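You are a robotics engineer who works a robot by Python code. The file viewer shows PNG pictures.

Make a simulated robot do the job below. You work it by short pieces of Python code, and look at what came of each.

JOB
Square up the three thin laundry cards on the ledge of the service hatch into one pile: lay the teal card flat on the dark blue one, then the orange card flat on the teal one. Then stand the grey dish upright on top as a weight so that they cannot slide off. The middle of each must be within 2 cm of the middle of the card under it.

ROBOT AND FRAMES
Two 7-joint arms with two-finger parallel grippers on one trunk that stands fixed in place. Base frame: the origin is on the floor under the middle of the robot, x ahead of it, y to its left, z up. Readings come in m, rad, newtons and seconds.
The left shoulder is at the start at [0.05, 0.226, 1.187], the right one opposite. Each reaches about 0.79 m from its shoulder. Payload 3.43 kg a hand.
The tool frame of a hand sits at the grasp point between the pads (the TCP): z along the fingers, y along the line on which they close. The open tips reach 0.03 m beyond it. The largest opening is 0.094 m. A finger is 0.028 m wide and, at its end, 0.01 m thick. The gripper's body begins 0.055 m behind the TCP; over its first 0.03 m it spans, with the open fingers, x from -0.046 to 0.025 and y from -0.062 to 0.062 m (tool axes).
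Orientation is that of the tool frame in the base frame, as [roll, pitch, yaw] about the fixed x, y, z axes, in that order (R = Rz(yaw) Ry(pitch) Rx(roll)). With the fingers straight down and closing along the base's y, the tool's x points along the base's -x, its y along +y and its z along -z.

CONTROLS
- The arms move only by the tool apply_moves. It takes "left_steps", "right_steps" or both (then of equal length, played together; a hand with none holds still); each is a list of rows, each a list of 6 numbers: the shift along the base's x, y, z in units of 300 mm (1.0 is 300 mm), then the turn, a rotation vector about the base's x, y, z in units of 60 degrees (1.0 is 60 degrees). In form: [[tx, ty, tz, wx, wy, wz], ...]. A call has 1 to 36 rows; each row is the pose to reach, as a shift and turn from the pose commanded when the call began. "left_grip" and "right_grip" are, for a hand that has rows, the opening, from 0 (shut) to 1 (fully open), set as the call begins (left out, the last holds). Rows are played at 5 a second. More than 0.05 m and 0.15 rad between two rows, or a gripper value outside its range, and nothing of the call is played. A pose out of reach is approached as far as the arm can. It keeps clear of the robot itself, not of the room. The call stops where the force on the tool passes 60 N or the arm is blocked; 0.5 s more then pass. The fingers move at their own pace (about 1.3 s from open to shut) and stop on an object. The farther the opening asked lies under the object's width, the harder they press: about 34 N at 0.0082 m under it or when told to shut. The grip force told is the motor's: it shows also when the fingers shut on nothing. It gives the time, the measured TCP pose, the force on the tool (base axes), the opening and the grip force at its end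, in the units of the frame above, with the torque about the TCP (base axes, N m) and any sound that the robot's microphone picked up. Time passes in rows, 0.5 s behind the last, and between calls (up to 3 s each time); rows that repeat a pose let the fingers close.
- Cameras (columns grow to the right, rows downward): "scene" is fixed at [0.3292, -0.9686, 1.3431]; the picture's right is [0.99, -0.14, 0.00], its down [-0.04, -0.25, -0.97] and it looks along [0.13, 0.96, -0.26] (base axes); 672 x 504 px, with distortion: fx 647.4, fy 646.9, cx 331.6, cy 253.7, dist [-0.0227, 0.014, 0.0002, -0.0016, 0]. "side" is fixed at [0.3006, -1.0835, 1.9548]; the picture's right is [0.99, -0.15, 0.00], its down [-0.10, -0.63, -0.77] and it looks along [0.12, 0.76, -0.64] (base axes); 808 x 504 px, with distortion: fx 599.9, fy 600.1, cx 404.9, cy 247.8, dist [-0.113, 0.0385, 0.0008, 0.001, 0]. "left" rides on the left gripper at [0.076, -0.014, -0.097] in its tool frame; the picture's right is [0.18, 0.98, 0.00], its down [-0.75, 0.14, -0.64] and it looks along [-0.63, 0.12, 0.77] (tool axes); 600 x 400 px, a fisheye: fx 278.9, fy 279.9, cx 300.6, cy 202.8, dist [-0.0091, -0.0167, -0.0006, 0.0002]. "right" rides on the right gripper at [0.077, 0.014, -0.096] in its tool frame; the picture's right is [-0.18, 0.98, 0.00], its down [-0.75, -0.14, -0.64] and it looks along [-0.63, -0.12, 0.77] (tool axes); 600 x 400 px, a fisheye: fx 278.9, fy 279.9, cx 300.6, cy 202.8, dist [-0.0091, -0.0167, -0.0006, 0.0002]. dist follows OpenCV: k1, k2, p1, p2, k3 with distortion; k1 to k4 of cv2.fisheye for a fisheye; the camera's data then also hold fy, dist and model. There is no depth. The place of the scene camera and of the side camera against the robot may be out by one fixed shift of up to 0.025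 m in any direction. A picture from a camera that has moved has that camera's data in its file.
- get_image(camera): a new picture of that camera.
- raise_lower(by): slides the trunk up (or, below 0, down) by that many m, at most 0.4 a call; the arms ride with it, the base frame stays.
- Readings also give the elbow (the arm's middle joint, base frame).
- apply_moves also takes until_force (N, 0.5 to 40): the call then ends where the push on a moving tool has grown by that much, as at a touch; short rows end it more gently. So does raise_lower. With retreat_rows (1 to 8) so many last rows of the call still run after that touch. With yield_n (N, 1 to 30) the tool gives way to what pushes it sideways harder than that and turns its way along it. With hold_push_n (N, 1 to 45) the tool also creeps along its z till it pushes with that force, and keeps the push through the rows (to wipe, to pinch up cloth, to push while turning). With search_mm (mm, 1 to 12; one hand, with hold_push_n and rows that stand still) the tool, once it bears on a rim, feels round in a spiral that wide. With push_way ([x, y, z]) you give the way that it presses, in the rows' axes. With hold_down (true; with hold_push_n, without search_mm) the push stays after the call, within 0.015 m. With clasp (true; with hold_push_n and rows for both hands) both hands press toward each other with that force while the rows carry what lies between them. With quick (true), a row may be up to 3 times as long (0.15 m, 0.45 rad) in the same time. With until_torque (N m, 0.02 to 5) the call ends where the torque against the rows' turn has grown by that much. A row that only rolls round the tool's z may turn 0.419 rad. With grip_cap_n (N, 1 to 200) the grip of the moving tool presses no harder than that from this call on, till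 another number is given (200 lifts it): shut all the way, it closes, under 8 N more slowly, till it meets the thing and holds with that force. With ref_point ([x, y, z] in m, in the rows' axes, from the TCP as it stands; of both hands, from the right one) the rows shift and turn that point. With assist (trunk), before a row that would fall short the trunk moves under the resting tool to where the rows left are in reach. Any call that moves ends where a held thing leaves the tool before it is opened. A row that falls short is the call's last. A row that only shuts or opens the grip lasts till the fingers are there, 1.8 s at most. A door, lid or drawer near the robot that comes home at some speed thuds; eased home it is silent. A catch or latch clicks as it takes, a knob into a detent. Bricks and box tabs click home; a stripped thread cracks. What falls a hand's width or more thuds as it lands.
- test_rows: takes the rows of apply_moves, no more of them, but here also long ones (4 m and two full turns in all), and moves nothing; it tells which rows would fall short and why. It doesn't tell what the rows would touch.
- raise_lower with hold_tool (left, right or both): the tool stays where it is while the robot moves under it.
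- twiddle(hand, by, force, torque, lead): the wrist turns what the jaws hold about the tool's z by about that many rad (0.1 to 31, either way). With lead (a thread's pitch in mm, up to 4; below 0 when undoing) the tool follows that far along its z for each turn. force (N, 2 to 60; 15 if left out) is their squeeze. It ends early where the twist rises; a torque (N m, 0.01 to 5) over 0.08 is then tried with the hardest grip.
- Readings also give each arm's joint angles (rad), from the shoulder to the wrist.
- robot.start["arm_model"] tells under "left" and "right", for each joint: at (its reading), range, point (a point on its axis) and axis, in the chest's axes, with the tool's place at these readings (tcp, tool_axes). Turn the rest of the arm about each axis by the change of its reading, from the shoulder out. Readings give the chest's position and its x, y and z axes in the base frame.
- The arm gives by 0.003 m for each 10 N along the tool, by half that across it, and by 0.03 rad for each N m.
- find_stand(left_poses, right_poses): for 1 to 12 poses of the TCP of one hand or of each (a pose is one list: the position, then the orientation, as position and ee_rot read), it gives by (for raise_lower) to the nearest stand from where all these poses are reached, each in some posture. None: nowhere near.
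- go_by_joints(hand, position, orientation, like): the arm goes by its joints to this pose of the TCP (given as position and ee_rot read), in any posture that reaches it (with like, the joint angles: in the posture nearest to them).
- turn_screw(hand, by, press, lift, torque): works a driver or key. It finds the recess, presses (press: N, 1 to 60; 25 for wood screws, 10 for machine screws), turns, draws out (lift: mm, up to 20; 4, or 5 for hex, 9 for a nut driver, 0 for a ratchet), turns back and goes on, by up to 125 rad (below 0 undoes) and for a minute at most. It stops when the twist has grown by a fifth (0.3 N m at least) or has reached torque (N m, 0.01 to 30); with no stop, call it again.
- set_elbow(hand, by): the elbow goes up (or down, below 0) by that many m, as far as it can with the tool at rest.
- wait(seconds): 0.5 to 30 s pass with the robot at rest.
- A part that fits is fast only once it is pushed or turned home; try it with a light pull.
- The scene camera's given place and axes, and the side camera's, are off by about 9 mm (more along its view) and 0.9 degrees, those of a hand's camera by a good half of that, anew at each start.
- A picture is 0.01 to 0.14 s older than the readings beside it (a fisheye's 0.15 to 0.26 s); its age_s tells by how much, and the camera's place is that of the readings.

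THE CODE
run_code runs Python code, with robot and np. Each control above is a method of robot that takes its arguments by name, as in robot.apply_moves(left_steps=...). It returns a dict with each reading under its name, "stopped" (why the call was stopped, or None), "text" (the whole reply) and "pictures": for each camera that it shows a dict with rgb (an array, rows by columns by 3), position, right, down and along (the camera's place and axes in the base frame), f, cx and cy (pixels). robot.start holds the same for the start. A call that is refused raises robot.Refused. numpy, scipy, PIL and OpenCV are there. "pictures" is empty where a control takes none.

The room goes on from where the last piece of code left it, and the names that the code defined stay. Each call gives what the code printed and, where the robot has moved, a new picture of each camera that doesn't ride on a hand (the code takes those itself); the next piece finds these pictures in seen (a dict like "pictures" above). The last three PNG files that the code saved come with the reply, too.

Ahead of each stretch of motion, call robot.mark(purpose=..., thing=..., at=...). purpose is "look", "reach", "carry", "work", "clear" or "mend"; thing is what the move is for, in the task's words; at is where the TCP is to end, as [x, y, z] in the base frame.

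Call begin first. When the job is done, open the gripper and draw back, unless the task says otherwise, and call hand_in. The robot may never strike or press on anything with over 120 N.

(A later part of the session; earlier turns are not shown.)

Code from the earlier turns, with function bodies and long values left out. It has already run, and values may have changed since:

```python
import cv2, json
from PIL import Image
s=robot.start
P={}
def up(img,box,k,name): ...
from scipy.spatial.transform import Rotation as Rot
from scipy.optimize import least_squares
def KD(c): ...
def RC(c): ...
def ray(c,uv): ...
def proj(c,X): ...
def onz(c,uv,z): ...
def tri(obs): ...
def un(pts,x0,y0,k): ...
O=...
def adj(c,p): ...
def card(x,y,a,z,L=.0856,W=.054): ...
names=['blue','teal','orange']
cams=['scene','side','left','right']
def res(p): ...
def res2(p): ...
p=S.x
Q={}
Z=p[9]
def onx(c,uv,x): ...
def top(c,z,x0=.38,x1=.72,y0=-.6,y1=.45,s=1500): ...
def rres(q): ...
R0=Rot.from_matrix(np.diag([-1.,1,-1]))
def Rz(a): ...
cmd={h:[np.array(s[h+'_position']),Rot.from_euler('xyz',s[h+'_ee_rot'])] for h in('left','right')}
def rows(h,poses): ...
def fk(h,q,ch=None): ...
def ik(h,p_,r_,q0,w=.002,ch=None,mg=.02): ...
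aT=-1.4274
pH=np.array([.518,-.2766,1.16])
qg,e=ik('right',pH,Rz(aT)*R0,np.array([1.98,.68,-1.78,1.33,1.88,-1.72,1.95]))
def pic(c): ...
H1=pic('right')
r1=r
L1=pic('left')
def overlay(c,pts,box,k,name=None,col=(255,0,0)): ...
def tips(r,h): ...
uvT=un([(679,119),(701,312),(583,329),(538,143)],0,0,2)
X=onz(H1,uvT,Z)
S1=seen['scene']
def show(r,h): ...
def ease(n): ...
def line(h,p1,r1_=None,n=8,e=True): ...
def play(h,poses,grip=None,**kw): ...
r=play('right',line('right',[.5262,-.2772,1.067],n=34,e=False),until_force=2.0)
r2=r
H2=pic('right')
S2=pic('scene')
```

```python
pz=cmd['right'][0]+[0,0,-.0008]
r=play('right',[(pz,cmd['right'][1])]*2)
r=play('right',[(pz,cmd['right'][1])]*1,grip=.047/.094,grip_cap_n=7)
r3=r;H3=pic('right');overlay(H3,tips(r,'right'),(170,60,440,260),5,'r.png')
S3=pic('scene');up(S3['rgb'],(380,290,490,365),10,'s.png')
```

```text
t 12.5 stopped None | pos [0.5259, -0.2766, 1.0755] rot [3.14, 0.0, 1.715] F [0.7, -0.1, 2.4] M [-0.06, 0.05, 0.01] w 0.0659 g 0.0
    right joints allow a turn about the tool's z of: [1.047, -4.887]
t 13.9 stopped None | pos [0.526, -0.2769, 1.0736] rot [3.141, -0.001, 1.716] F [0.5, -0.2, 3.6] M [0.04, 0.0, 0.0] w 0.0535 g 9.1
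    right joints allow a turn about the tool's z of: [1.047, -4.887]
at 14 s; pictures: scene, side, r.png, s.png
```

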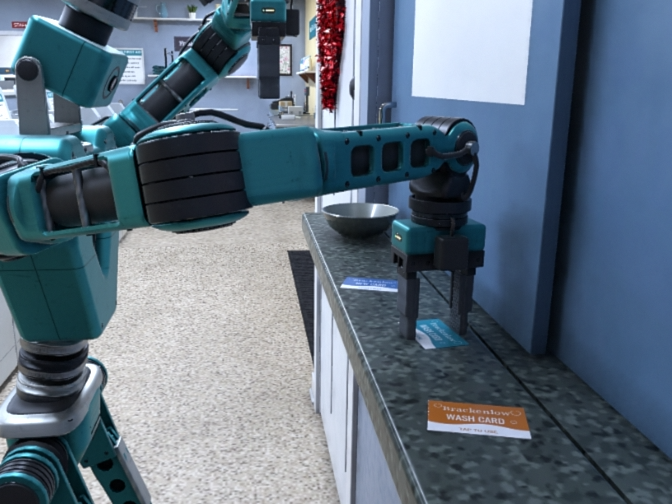

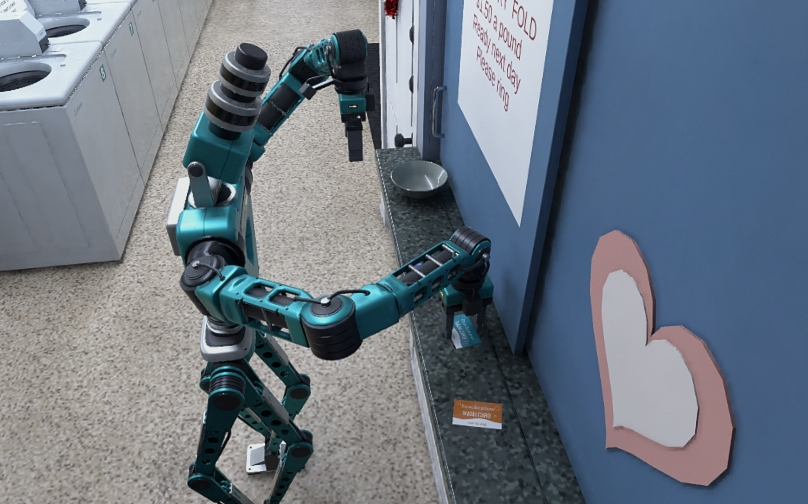

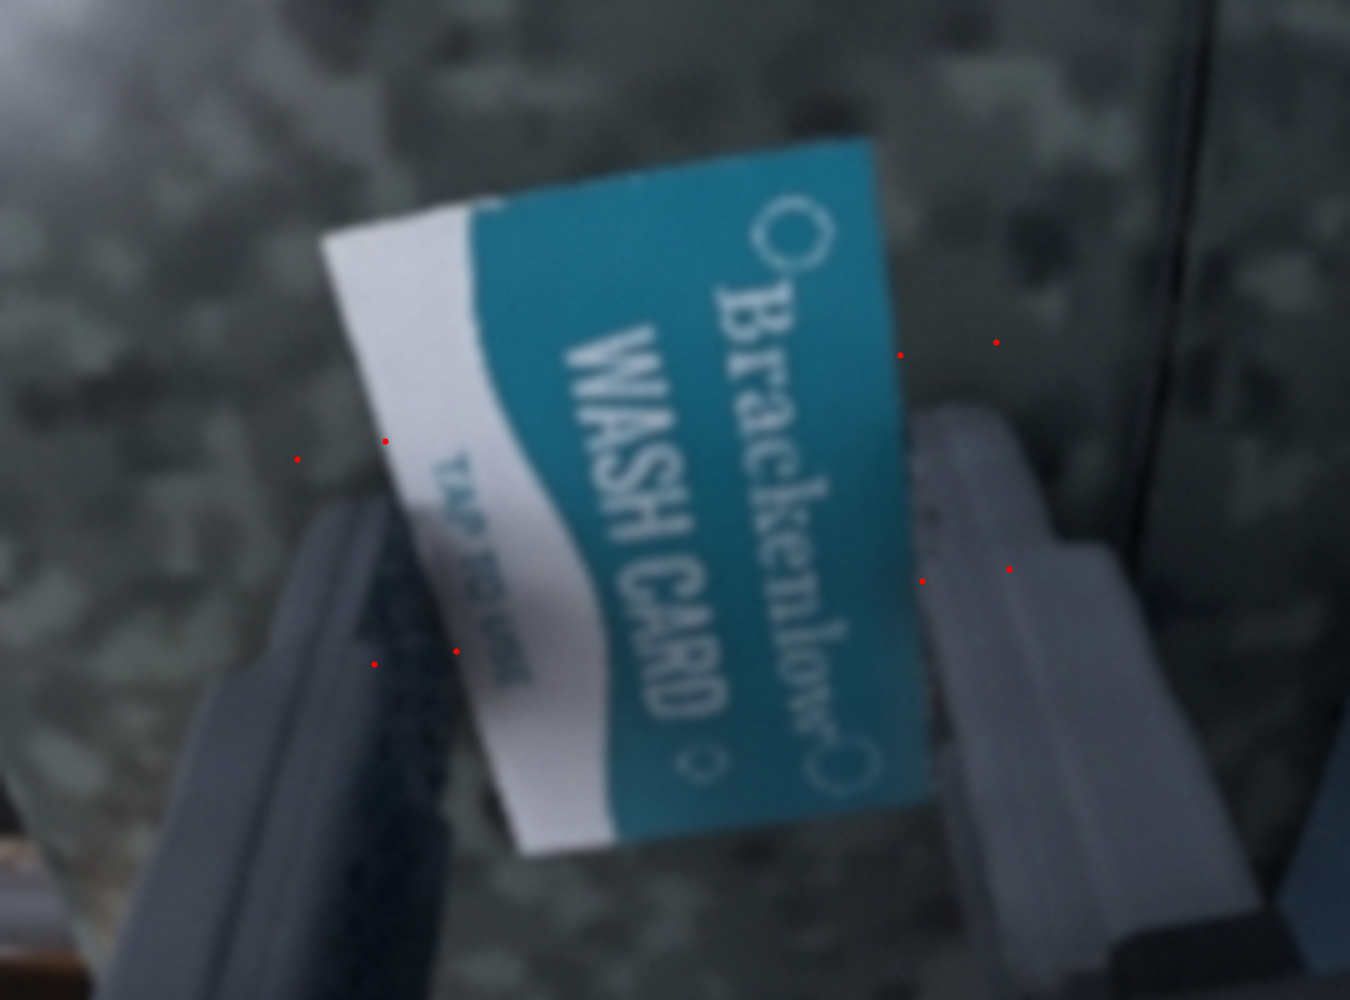

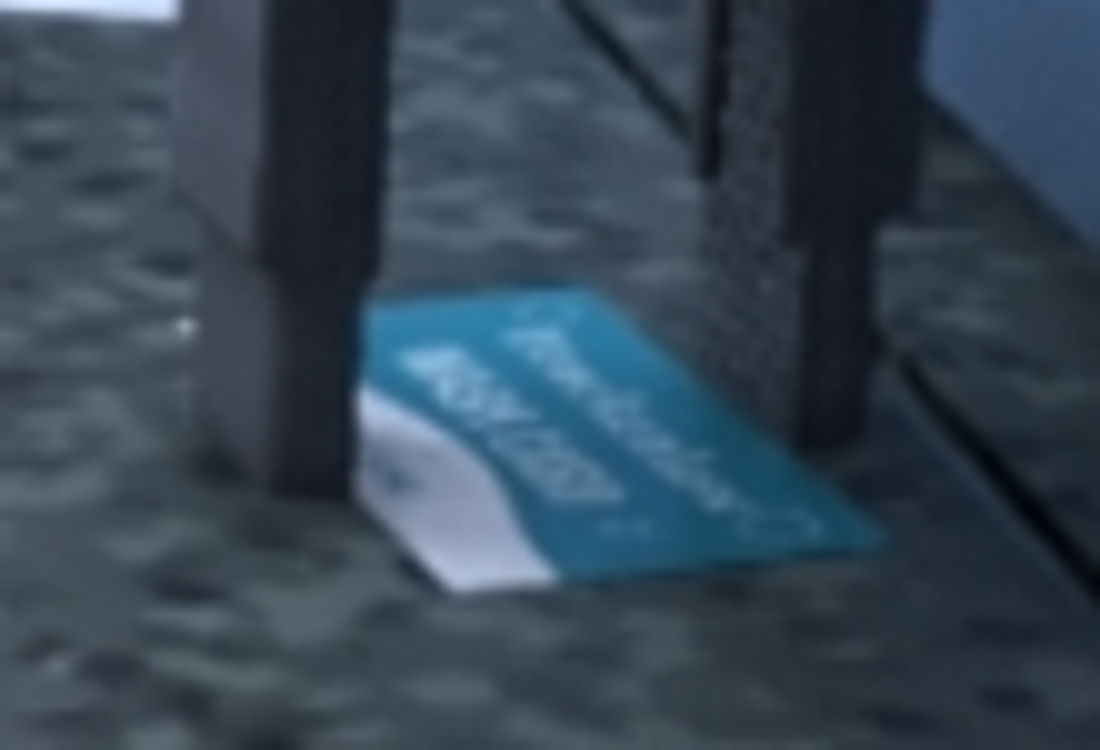

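```python
def bez(h,ctrl,r1_=None,n=14,t0=.15,t1=.9):
    p0,r0=cmd[h]; r1_=r0 if r1_ is None else r1_
    dv=(r1_*r0.inv()).as_rotvec();out=[]
    for t in ease(n):
        Pn=np.array([p0]+[np.array(c,float) for c in ctrl])
        while len(Pn)>1:Pn=Pn[:-1]*(1-t)+Pn[1:]*t
        u=np.clip((t-t0)/(t1-t0),0,1)
        out.append((Pn[0],Rot.from_rotvec(dv*u)*r0))
    return out
aB=-.338;B=np.array([.4915,-.0827])
robot.mark(purpose='carry',thing='teal card',at=[B[0],B[1],1.076])
path=bez('right',[[.526,-.277,1.105],[.526,-.277,1.115],[B[0],B[1],1.125],[B[0],B[1],1.094]],Rz(aB)*R0,n=18,t0=.08,t1=.96)
r=play('right',path)
r4=r;H4=pic('right');up(H4['rgb'],(170,40,440,260),5,'r.png')
S4=pic('scene');up(S4['rgb'],(320,240,430,315),10,'s.png')
L4=pic('left');up(L4['rgb'],(130,80,290,200),6,'l.png')
```

```text
t 16.4 stopped stopped in row 11 (right hand): the held thing left the tool; the commanded pose is now the measured one | pos [0.506, -0.1696, 1.1122] rot [-3.141, 0.005, 2.419] F [0.1, 0.5, 0.5] M [-0.02, -0.03, 0.01] w 0.0477 g 0.0
    right joints allow a turn about the tool's z of: [1.396, -4.538]
    stopped in row 11 (right hand): the held thing left the tool; the commanded pose is now the measured one
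at 16 s; pictures: scene, side, r.png, s.png, l.png
```

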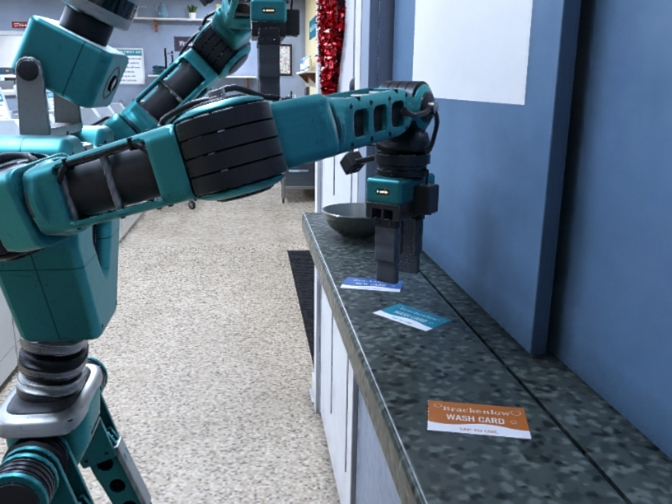

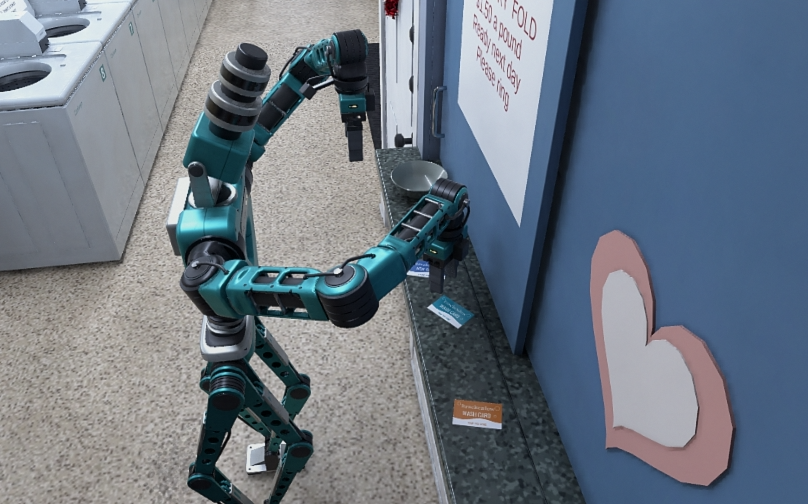

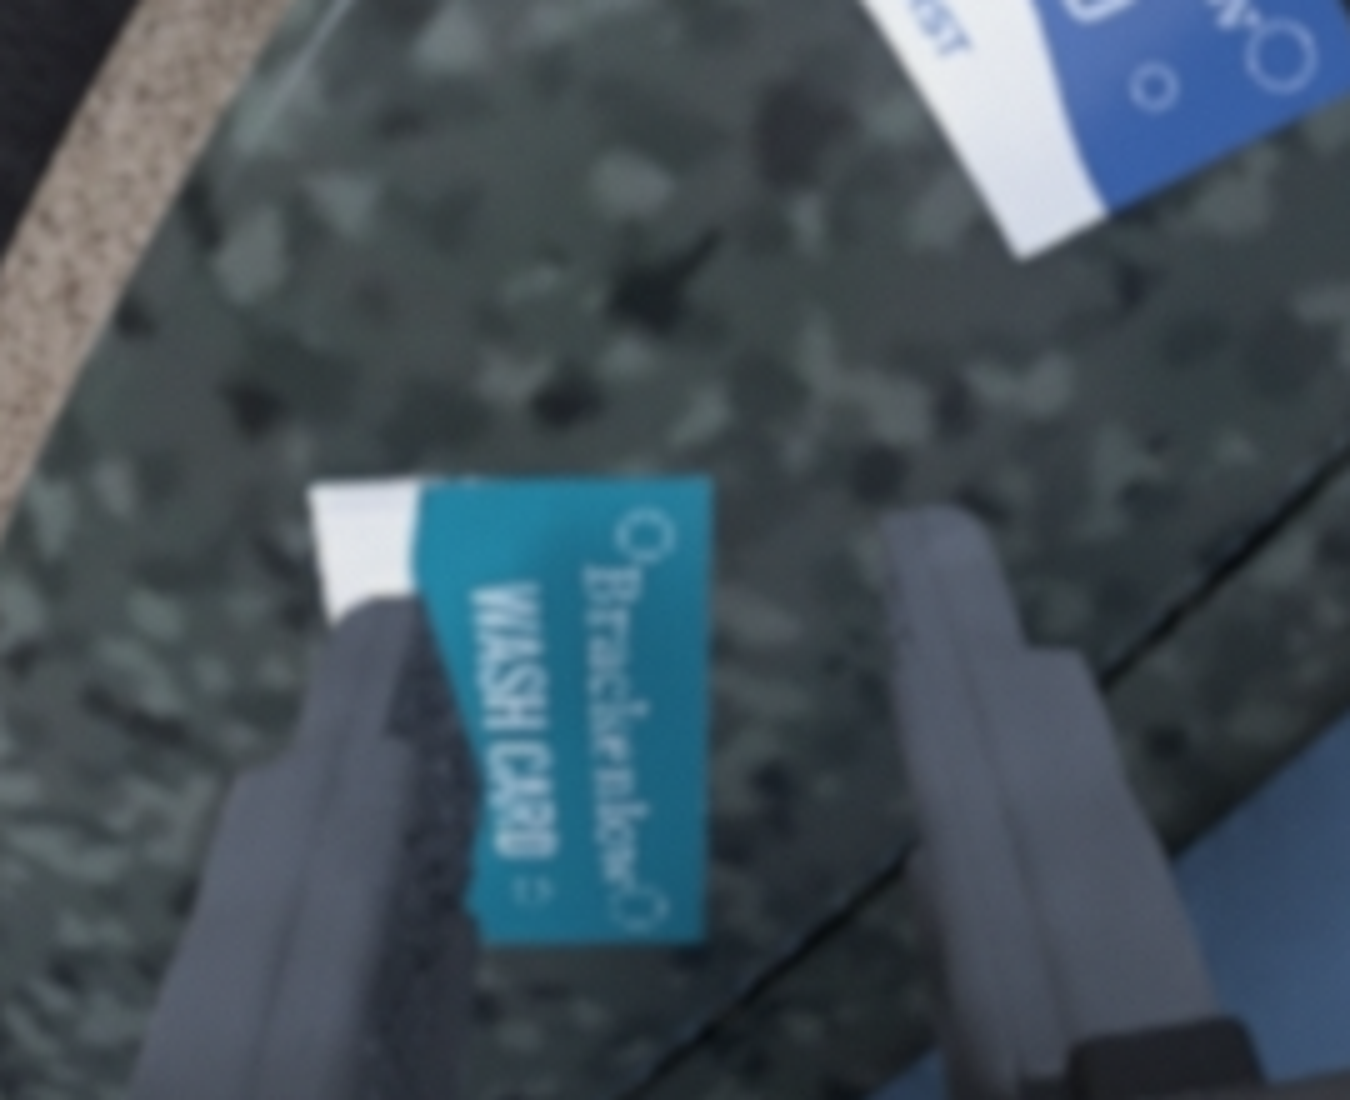

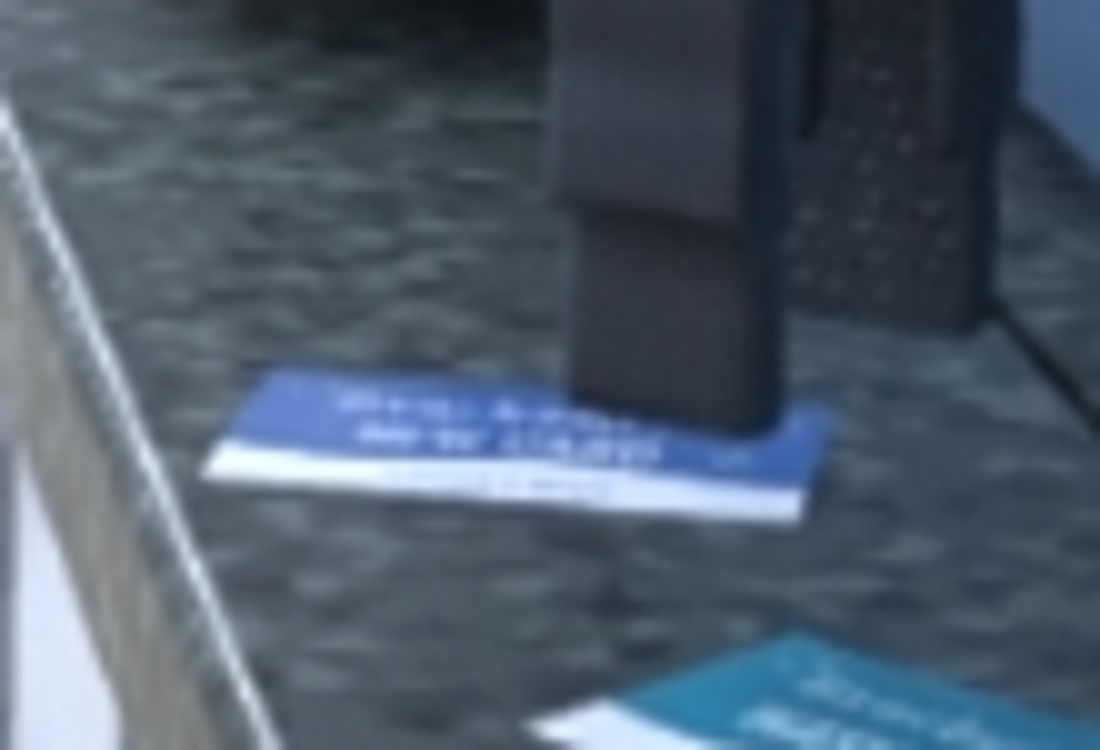

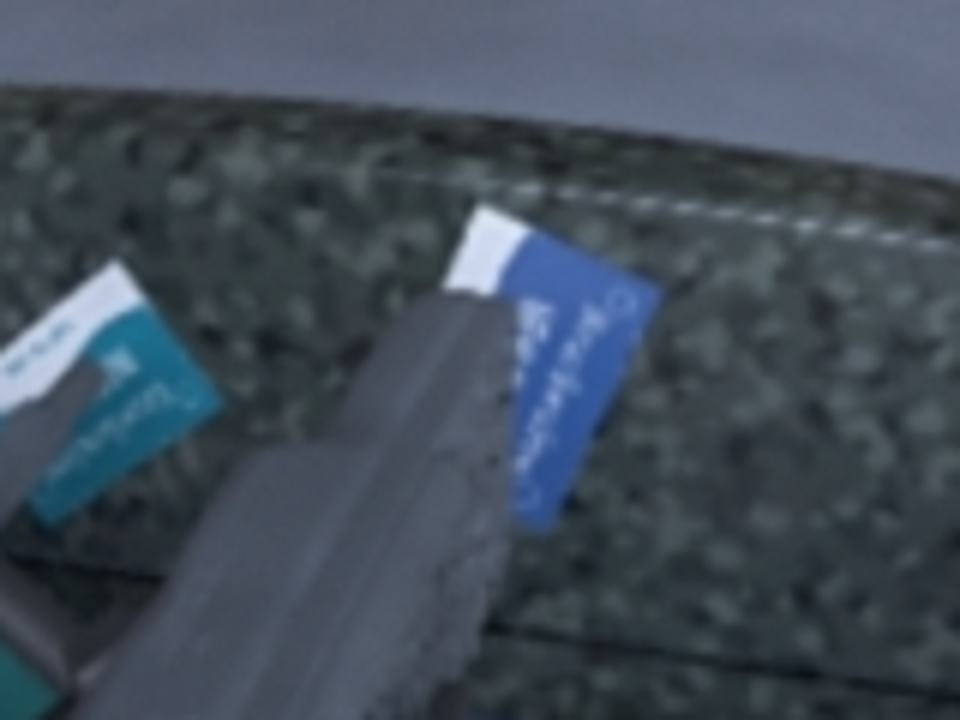

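```python
D4=pic('side')
up(H4['rgb'],(100,0,500,260),4,'r.png')
up(S4['rgb'],(325,265,465,345),10,'s.png')
up(D4['rgb'],(400,250,490,340),10,'s2.png')
```

```text
at 16 s; pictures: r.png, s.png, s2.png
```

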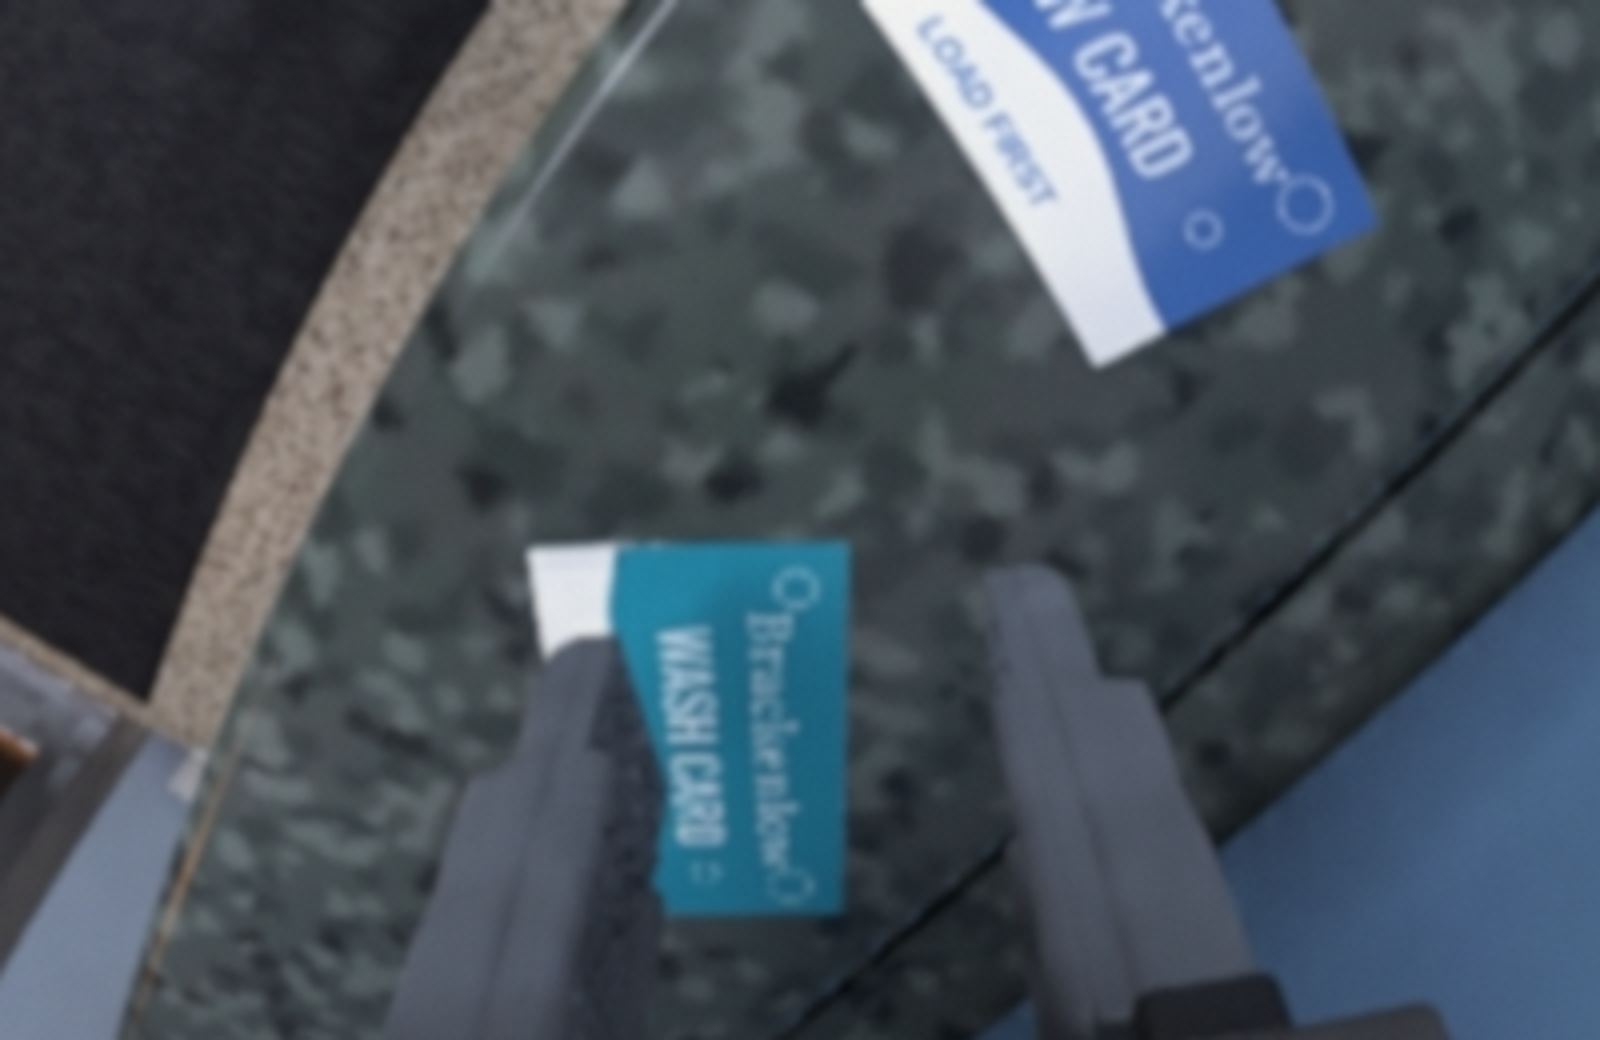

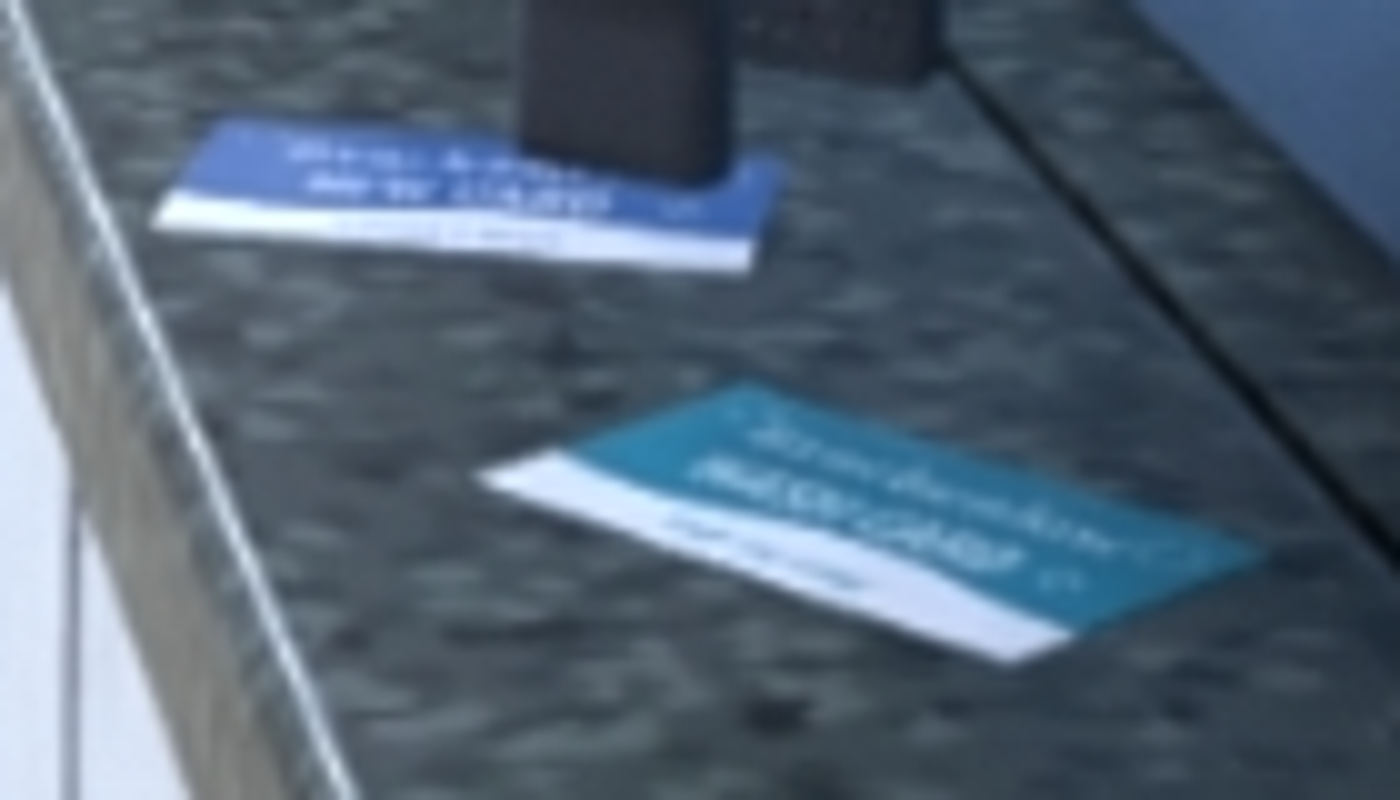

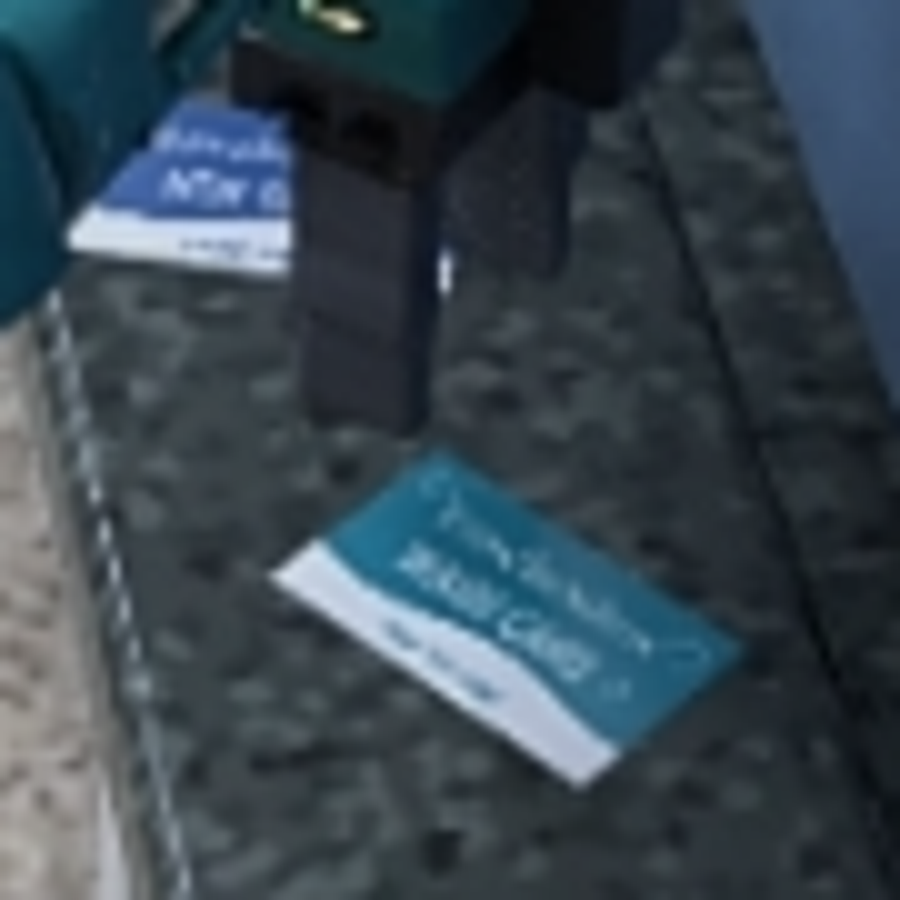

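```python
def adjc(c,q):  # correction in the camera's own axes
    d=dict(c);R=RC(c);d['position']=c['position']+R@q[:3]
    d['right'],d['down'],d['along']=(R@Rot.from_rotvec(q[3:6]).as_matrix()).T;return d
OB=[(c,P[c],n,O[c][n],.5) for c in cams for n in names]
OB+=[('right',H1,'teal',un([(1020,117),(1085,695),(728,750),(593,187)],170,40,6),.7),
('right',H2,'teal',un([(866,134),(934,800),(520,857),(315,238)],170,60,5),.8),
('right',H1,'orange',un([(543,501),(681,523),None,None],0,0,2),1),
('right',H4,'teal2',un([(852,540),(843,914),None,(526,548)],100,0,4),.8),
('right',H4,'blue',un([None,(1382,226),(1098,369),None],100,0,4),.8),
('scene',S4,'teal2',un([(750,378),(1278,550),(1012,664),(470,478)],325,265,10),.5),
('side',D4,'teal2',un([(437,448),(750,648),(583,789),(268,576)],400,250,10),.5),
('left',L4,'teal2',un([(225,403),(48,528),None,(115,257)],130,80,6),.5)]
N2=['blue','teal','orange','teal2']
tp1=tips(r1,'right');tp4=tips(r4,'right')
def res3(x):
    r=[];z=x[12];q={c:x[13+6*j:19+6*j] for j,c in enumerate(cams)}
    for j,c in enumerate(cams):
        sg=(.016,.012) if j<2 else (.004,.007);r+=list(q[c][:3]/sg[0])+list(q[c][3:]/sg[1])
    for c,pc,n,uv,sg in OB:
        i=N2.index(n);u=proj(adjc(pc,q[c]),card(*x[3*i:3*i+3],z))
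        for k in range(4):
            if uv[k]: r+=list((u[k]-uv[k])/sg)
    u=proj(adjc(H1,q['right']),tp1[[0,2]]);r+=list((u-np.array(un([(1310,575),(272,745)],170,40,6))).ravel()/1.5)
    r.append((z-1.0468)/.0008)
    return np.array(r)
x0=np.r_[p[:9],.505,-.22,-.9,1.0465,np.zeros(24)]
S=least_squares(res3,x0);x=S.x;print(S.cost,len(S.fun),x[:13],x[13:].reshape(4,6))
QC={c:x[13+6*j:19+6*j] for j,c in enumerate(cams)};ZC=x[12];ZL=ZC-.0008
h=adjc(H4,QC['right'])
print('outer edge',onz(h,un([(630,0),(490,200),(378,400),(275,600),(195,800)],100,0,4),ZL-.004))
print('highlight',onz(h,un([(675,0),(600,95),(525,200),(180,900)],100,0,4),ZL))
print('outer edge H1',onz(adjc(H1,QC['right']),un([(110,0),(168,350),(240,660)],170,40,6),ZL-.003))
print('hl scene',onz(adjc(S4,QC['scene']),un([(10,20),(175,435),(345,795)],325,265,10),ZL))
```

```text
88.31509257509575 167 [ 0.4876 -0.0782 -0.3213  0.5234 -0.2766 -1.4262  0.5076 -0.4768 -0.2813  0.5129 -0.2165 -0.9124  1.0462] [[-0.0107  0.0156  0.0037  0.0027 -0.0172 -0.0122]
 [-0.0109  0.0081  0.0036  0.011  -0.0059 -0.0008]
 [ 0.0046  0.0008 -0.0048  0.0057 -0.0001 -0.0021]
 [-0.004  -0.     -0.0055  0.0106  0.0026 -0.0011]]
outer edge [[ 0.4278 -0.1155  1.0414]
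 [ 0.4284 -0.1533  1.0414]
 [ 0.43   -0.1925  1.0414]
 [ 0.4302 -0.2393  1.0414]
 [ 0.432  -0.2991  1.0414]]
highlight [[ 0.4337 -0.1117  1.0454]
 [ 0.4336 -0.1296  1.0454]
 [ 0.4336 -0.1493  1.0454]
 [ 0.4381 -0.3289  1.0454]]
outer edge H1 [[ 0.4284 -0.2048  1.0424]
 [ 0.4283 -0.256   1.0424]
 [ 0.4293 -0.3063  1.0424]]
hl scene [[ 0.4304  0.0227  1.0454]
 [ 0.4297 -0.1771  1.0454]
 [ 0.4324 -0.2991  1.0454]]
at 16 s; pictures: none, as the robot has not moved
```

```python
g=robot.get_image(camera='right');H5=g['pictures']['right'];print(g['text'][:900]);print(H4['position'],H5['position'],H4['right'],H5['right'])
up(H5['rgb'],(100,0,500,260),4,'r.png')
```

```text
taken
[ 0.4577 -0.1069  1.2093] [ 0.4577 -0.1069  1.2093] [ 0.7882  0.6154 -0.001 ] [ 0.7882  0.6154 -0.001 ]
at 16 s; pictures: r.png
```

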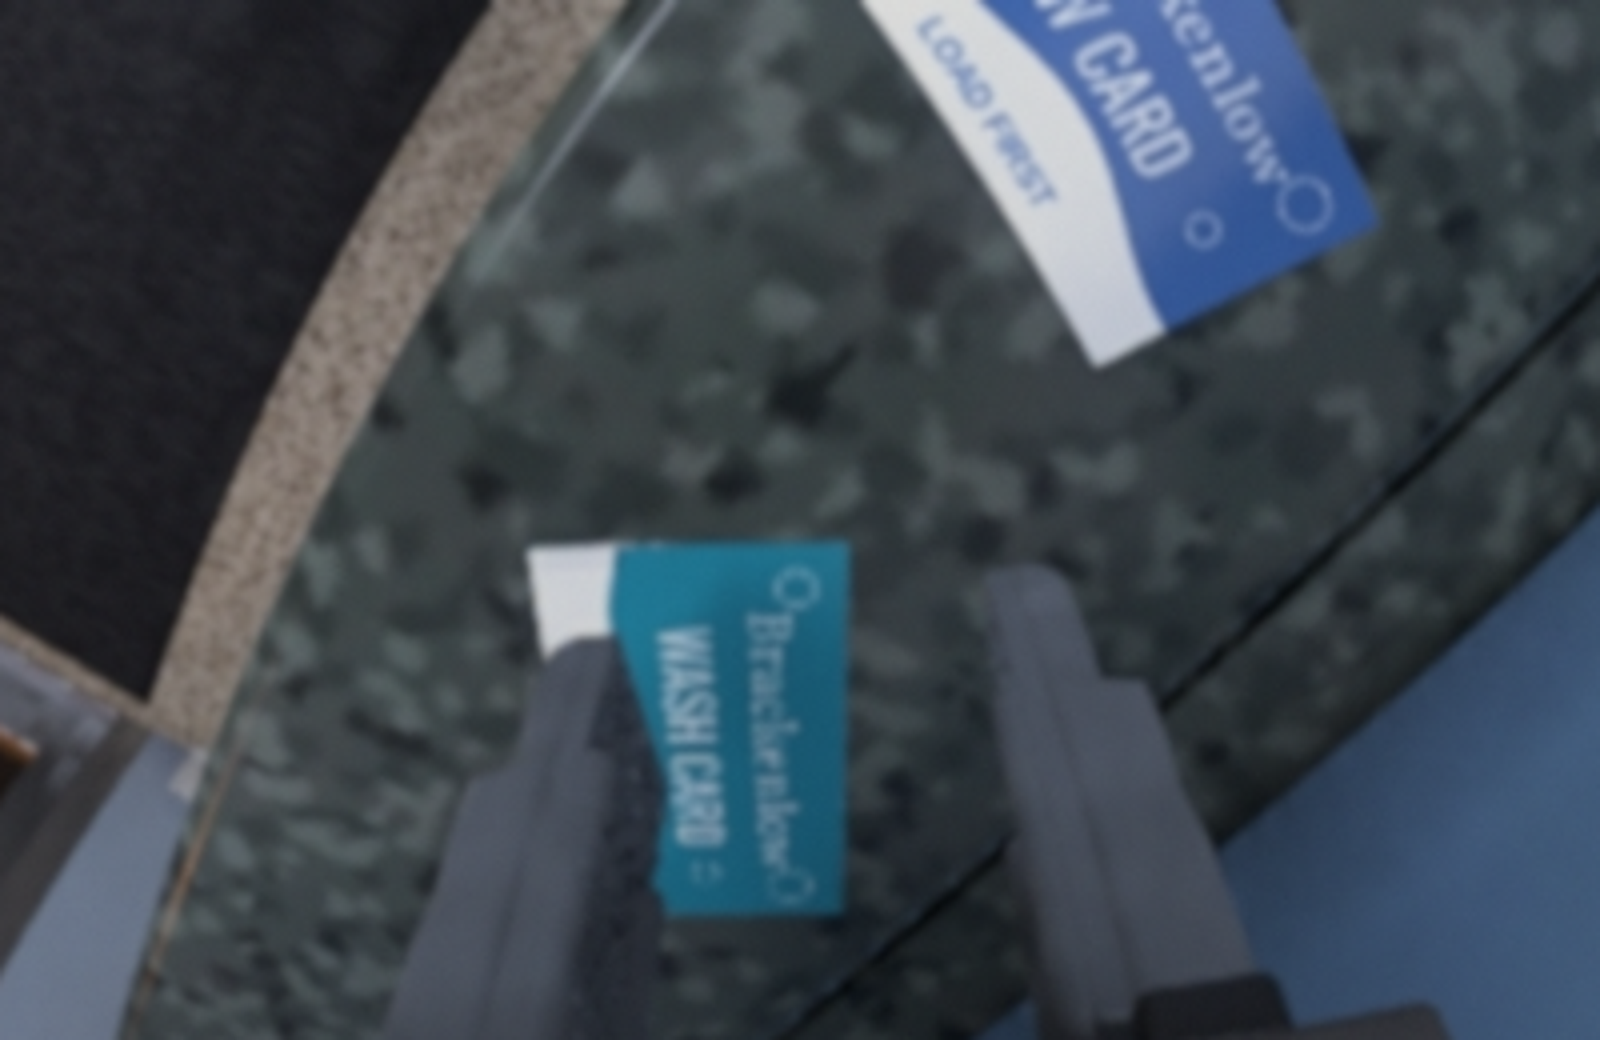

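```python
HP=[P['right'],H1,H2,H4]
uv3=un([(872,135),(937,799),(524,857),(319,237)],170,60,5)
def tool(r,h): return np.array(r[h+'_position']),Rot.from_euler('xyz',r[h+'_ee_rot'])
def res4(x,v=False):
    r=[];z=x[12];q={c:x[13+6*j:19+6*j] for j,c in enumerate(cams)};e=x[37:61].reshape(4,6)
    for j,c in enumerate(cams):
        sg=(.016,.012) if j<2 else (.004,.007);r+=list(q[c][:3]/sg[0])+list(q[c][3:]/sg[1])
    for j in range(4):
        k=3 if j==3 else 1;r+=list(e[j,:3]/.001/k)+list(e[j,3:]/.003/k)
    for c,pc,n,uv,sg in OB:
        cc=adjc(pc,q[c])
        for j in range(4):
            if pc is HP[j]:cc=adj(cc,e[j])
        i=N2.index(n);u=proj(cc,card(*x[3*i:3*i+3],z));d=[u[k]-uv[k] for k in range(4) if uv[k]]
        r+=list(np.ravel(d)/sg)
        if v:print(c,n,np.round(np.ravel(d),1))
    d=(proj(adjc(H1,q['right']),tp1[[0,2]])-np.array(un([(1310,575),(272,745)],170,40,6))).ravel();r+=list(d/1.5)
    pp,rr=tool(r3,'right');X=pp+rr.apply([[x[61]+a*.0428,b*.027,.0292] for a,b in((1,1),(-1,1),(-1,-1),(1,-1))])
    d2=(proj(adjc(H3,q['right']),X)-np.array(uv3)).ravel();r+=list(d2/.7)
    d3=(proj(adjc(S1,q['scene']),tp1[[4,6]])-np.array(un([(908,402),(278,441)],360,215,8))).ravel();r+=list(d3/1.)
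    if v:print(d,d2,d3)
    r.append((z-1.0468)/.0008)
    return np.array(r)
S=least_squares(res4,np.r_[x[:37],np.zeros(25)]);x=S.x;res4(x,True);print(S.cost,len(S.fun),x[:13],x[13:61].reshape(8,6),x[61],sep='\n')
QC={c:x[13+6*j:19+6*j] for j,c in enumerate(cams)};ZC=x[12];ZL=ZC-.0008;E=x[37:61].reshape(4,6)
h=adj(adjc(H4,QC['right']),E[3])
print('outer edge',onz(h,un([(630,0),(490,200),(378,400),(275,600),(195,800)],100,0,4),ZL-.004))
print('highlight',onz(h,un([(675,0),(600,95),(525,200),(180,900)],100,0,4),ZL))
print('outer edge H1',onz(adj(adjc(H1,QC['right']),E[1]),un([(110,0),(168,350),(240,660)],170,40,6),ZL-.003))
print('hl scene',onz(adjc(S4,QC['scene']),un([(10,20),(175,435),(345,795)],325,265,10),ZL))
```

```text
scene blue [-0.2 -0.2  0.1  0.3 -0.  -0.1 -0.2 -0.2]
scene teal [-0.1 -0.3  0.5 -0.1  0.3  0.   0.   0. ]
scene orange [-0.2  0.  -0.5 -0.1  0.1  0.1  0.1  0.1]
side blue [-0.4 -0.1  0.1  0.  -0.4  0.1  0.1 -0.1]
side teal [ 0.8 -0.4  0.2 -0.4 -0.3  0.5 -0.1  0.5]
side orange [-0.  -0.2 -0.2  0.2 -0.2  0.2  0.2 -0.3]
left blue [ 0.3  0.3  0.1 -0.3 -0.2  0. ]
left teal [-0.5  0.1 -0.3 -0.2 -0.1 -0.1 -0.1 -0.2]
left orange [-0.3  0.  -0.2 -0.3  0.2  0.1  0.4  0.4]
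right blue [-0.3 -0.  -0.1  0.3]
right teal [-0.3 -0.2 -0.2 -0.8  0.8 -0.2  0.1  0.5]
right orange [ 0.1  0.9 -0.3 -0.5]
right teal [-0.4 -0.2  0.5 -0.1 -0.4 -0.3 -0.3  0.1]
right teal [ 0.2 -0.   0.   0.4  0.   0.1 -0.4 -0.2]
right orange [0.7 0.4 0.9 0.4]
right teal2 [-0.4  0.1 -0.3 -0.2  0.2 -0.3]
right blue [0.3 0.3 0.  0.2]
scene teal2 [-0.3  0.6  0.2  0.  -0.1 -0.2  0.4  0.2]
side teal2 [ 0.2  0.1 -0.1 -0.  -0.2 -0.2  0.2  0.2]
left teal2 [ 0.2  0.1  0.3 -0.1  0.   0.2]
[ 0.4261 -0.193   0.2692 -0.3041] [-0.0123 -0.0242  0.1926  0.1208  0.2327 -0.3575 -0.0959  0.1343] [-0.5898 -0.4517  0.4537  0.4487]
29.530166752923165
203
[ 0.4909 -0.0826 -0.3385  0.5258 -0.2772 -1.4282  0.5095 -0.4768 -0.2872  0.5151 -0.2204 -0.9221  1.0465]
[[-0.0119  0.0129  0.0049 -0.0012 -0.0118 -0.0109]
 [-0.0115 -0.      0.0093  0.0033 -0.0024  0.0027]
 [-0.0009  0.0006 -0.0002  0.0017 -0.0007  0.0003]
 [-0.0001 -0.0015 -0.0039  0.0042 -0.0027 -0.0021]
 [ 0.0007 -0.0003 -0.0005 -0.0016 -0.0001 -0.0016]
 [-0.0002  0.001   0.      0.001   0.0004  0.0027]
 [-0.0006  0.      0.0009 -0.0008  0.0006 -0.0007]
 [ 0.0008 -0.0052  0.0005 -0.0007 -0.0026 -0.018 ]]
-0.0015653701568888814
outer edge [[ 0.4322 -0.1191  1.0417]
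 [ 0.432  -0.1566  1.0417]
 [ 0.4327 -0.1957  1.0417]
 [ 0.4319 -0.2424  1.0417]
 [ 0.4323 -0.3025  1.0417]]
highlight [[ 0.438  -0.1155  1.0457]
 [ 0.4376 -0.1332  1.0457]
 [ 0.4372 -0.1527  1.0457]
 [ 0.4378 -0.3327  1.0457]]
outer edge H1 [[ 0.4316 -0.205   1.0427]
 [ 0.4314 -0.2559  1.0427]
 [ 0.4323 -0.3059  1.0427]]
hl scene [[ 0.4341  0.0168  1.0457]
 [ 0.4327 -0.1796  1.0457]
 [ 0.4348 -0.3001  1.0457]]
at 16 s; pictures: none, as the robot has not moved
```

```python
B=x[0:2].copy();aB=x[2];ORG=x[6:9].copy();T2=x[9:12].copy()
GO=.032
def gp(c,z,off=GO): return np.array([c[0]-off*np.cos(c[2]),c[1]-off*np.sin(c[2]),z])
cmd['right']=list(tool(r4,'right'))
g=gp(T2,1.0746)
robot.mark(purpose='mend',thing='teal card',at=list(g))
path=bez('right',[g+[0,0,.035],g+[0,0,.02],g+[0,0,.004],g],Rz(T2[2])*R0,n=11,t0=0,t1=.6)
r=play('right',path,grip=.066/.094)
def hc(c): return adjc(pic(c),QC[c])
h=hc('right');overlay(h,np.r_[tips(r,'right'),card(*T2,ZC)],(170,90,440,280),5,'r.png');
```

```text
t 18.9 stopped None | pos [0.4969, -0.1946, 1.0763] rot [-3.138, 0.0, 2.216] F [0.2, 0.5, 0.2] M [0.0, 0.0, -0.03] w 0.0657 g 0.1
    right joints allow a turn about the tool's z of: [1.222, -4.712]
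at 19 s; pictures: scene, side, r.png
```

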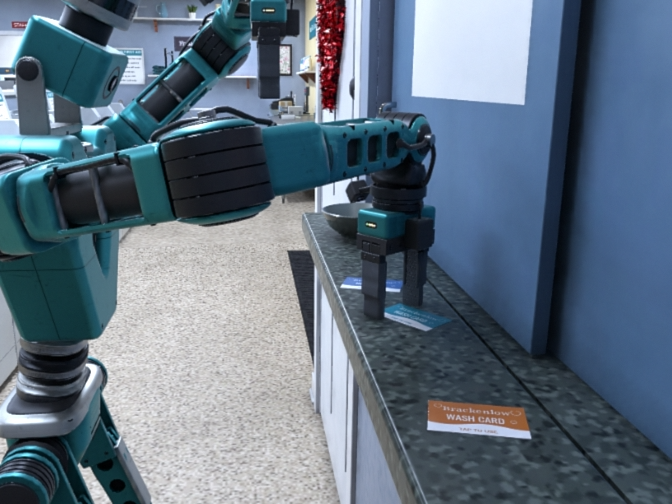

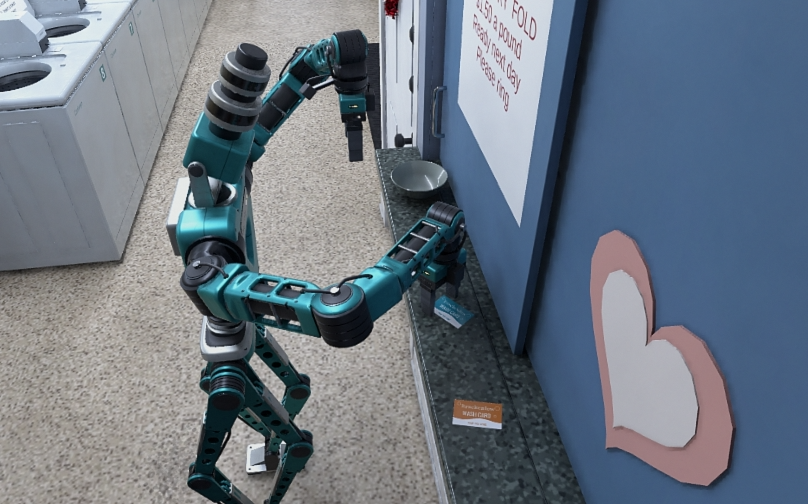

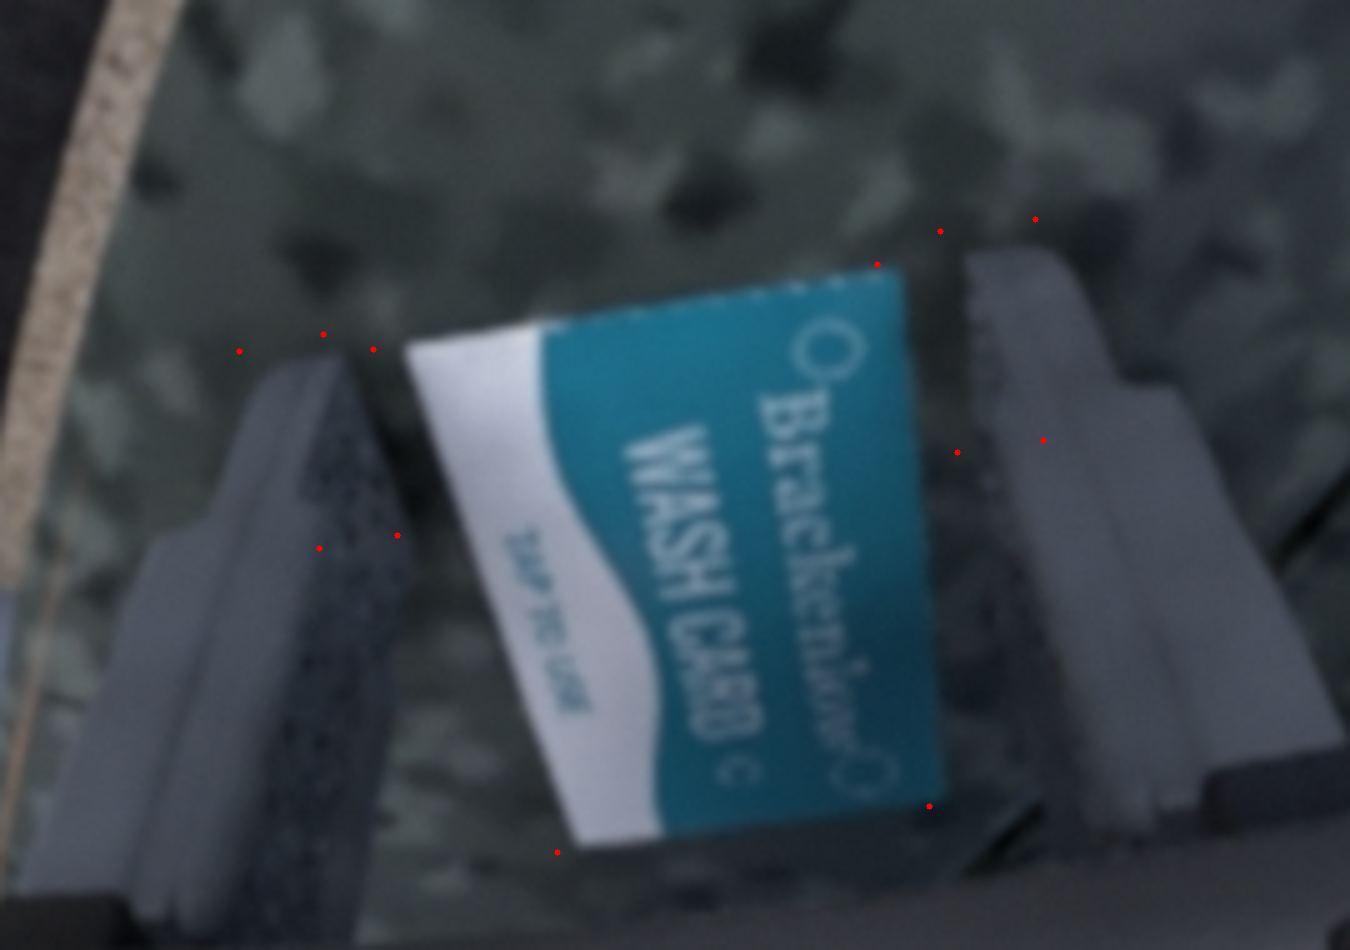

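```python
for rr_,cc in((s,P['right']),(r1,H1),(r2,H2),(r3,H3),(r4,H4),(r,pic('right'))):
    pp,rr=tool(rr_,'right');print(rr.inv().apply(cc['position']-pp),(rr.inv()*Rot.from_matrix(RC(cc))).as_rotvec())
MT={}
for hh in('left','right'):
    pp,rr=tool(s,hh);MT[hh]=(rr.inv().apply(P[hh]['position']-pp),rr.inv()*Rot.from_matrix(RC(P[hh])))
def toolc(cc,hh):
    rr=Rot.from_matrix(RC(cc))*MT[hh][1].inv();return cc['position']-rr.apply(MT[hh][0]),rr
for cc in (H1,H2,H3,H4,pic('right')):
    a,b=toolc(cc,'right');print(a,b.as_euler('xyz'))
print(cmd['right'][0],cmd['right'][1].as_euler('xyz'),robot.get_image(camera='right').keys())
```

```text
[ 0.0768  0.0135 -0.0973] [-0.5058 -0.6077  1.6742]
[ 0.0783  0.0136 -0.0954] [-0.5058 -0.611   1.6771]
[ 0.0768  0.0145 -0.0957] [-0.5033 -0.607   1.6769]
[ 0.0767  0.0136 -0.0965] [-0.5069 -0.6108  1.6764]
[ 0.0772  0.015  -0.0975] [-0.5048 -0.6105  1.6759]
[ 0.0762  0.0153 -0.0953] [-0.507  -0.6084  1.6762]
[ 0.5175 -0.2758  1.1586] [ 3.1409 -0.0003  1.7113]
[ 0.5267 -0.2762  1.0737] [ 3.14   -0.0023  1.7125]
[ 0.5258 -0.2772  1.073 ] [3.1414 0.0014 1.7131]
[ 0.5065 -0.1685  1.1125] [-3.1395  0.0058  2.4164]
[ 0.4987 -0.1941  1.0743] [-3.1389  0.0011  2.214 ]
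[ 0.4958 -0.1949  1.0746] [-3.1416  0.      2.2195] dict_keys(['stopped', 'text', 'taken', 'pictures'])
at 19 s; pictures: none, as the robot has not moved
```

```python
r=play('right',line('right',cmd['right'][0]+[0,0,-.0012],n=2,e=False))
if r['right_contact_force'][2]<1.8:
    r=play('right',line('right',cmd['right'][0]+[0,0,-.0008],n=1,e=False))
print(cmd['right'][0])
if r['right_contact_force'][2]>=1.8:
    r=play('right',[tuple(cmd['right'])],grip=.047/.094,grip_cap_n=6)
up(pic('right')['rgb'],(170,90,440,280),5,'r.png')
```

```text
t 19.4 stopped None | pos [0.4967, -0.1941, 1.0757] rot [-3.14, 0.0, 2.216] F [-0.1, -0.8, 2.6] M [0.06, -0.04, 0.01] w 0.0656 g 0.1
    right joints allow a turn about the tool's z of: [1.222, -4.712]
[ 0.4958 -0.1949  1.0734]
t 21.2 stopped None | pos [0.4962, -0.194, 1.0756] rot [3.141, 0.001, 2.217] F [0.2, -0.6, 2.3] M [0.03, -0.09, -0.02] w 0.0535 g 6.3
    right joints allow a turn about the tool's z of: [1.222, -4.712]
at 21 s; pictures: scene, side, r.png
```

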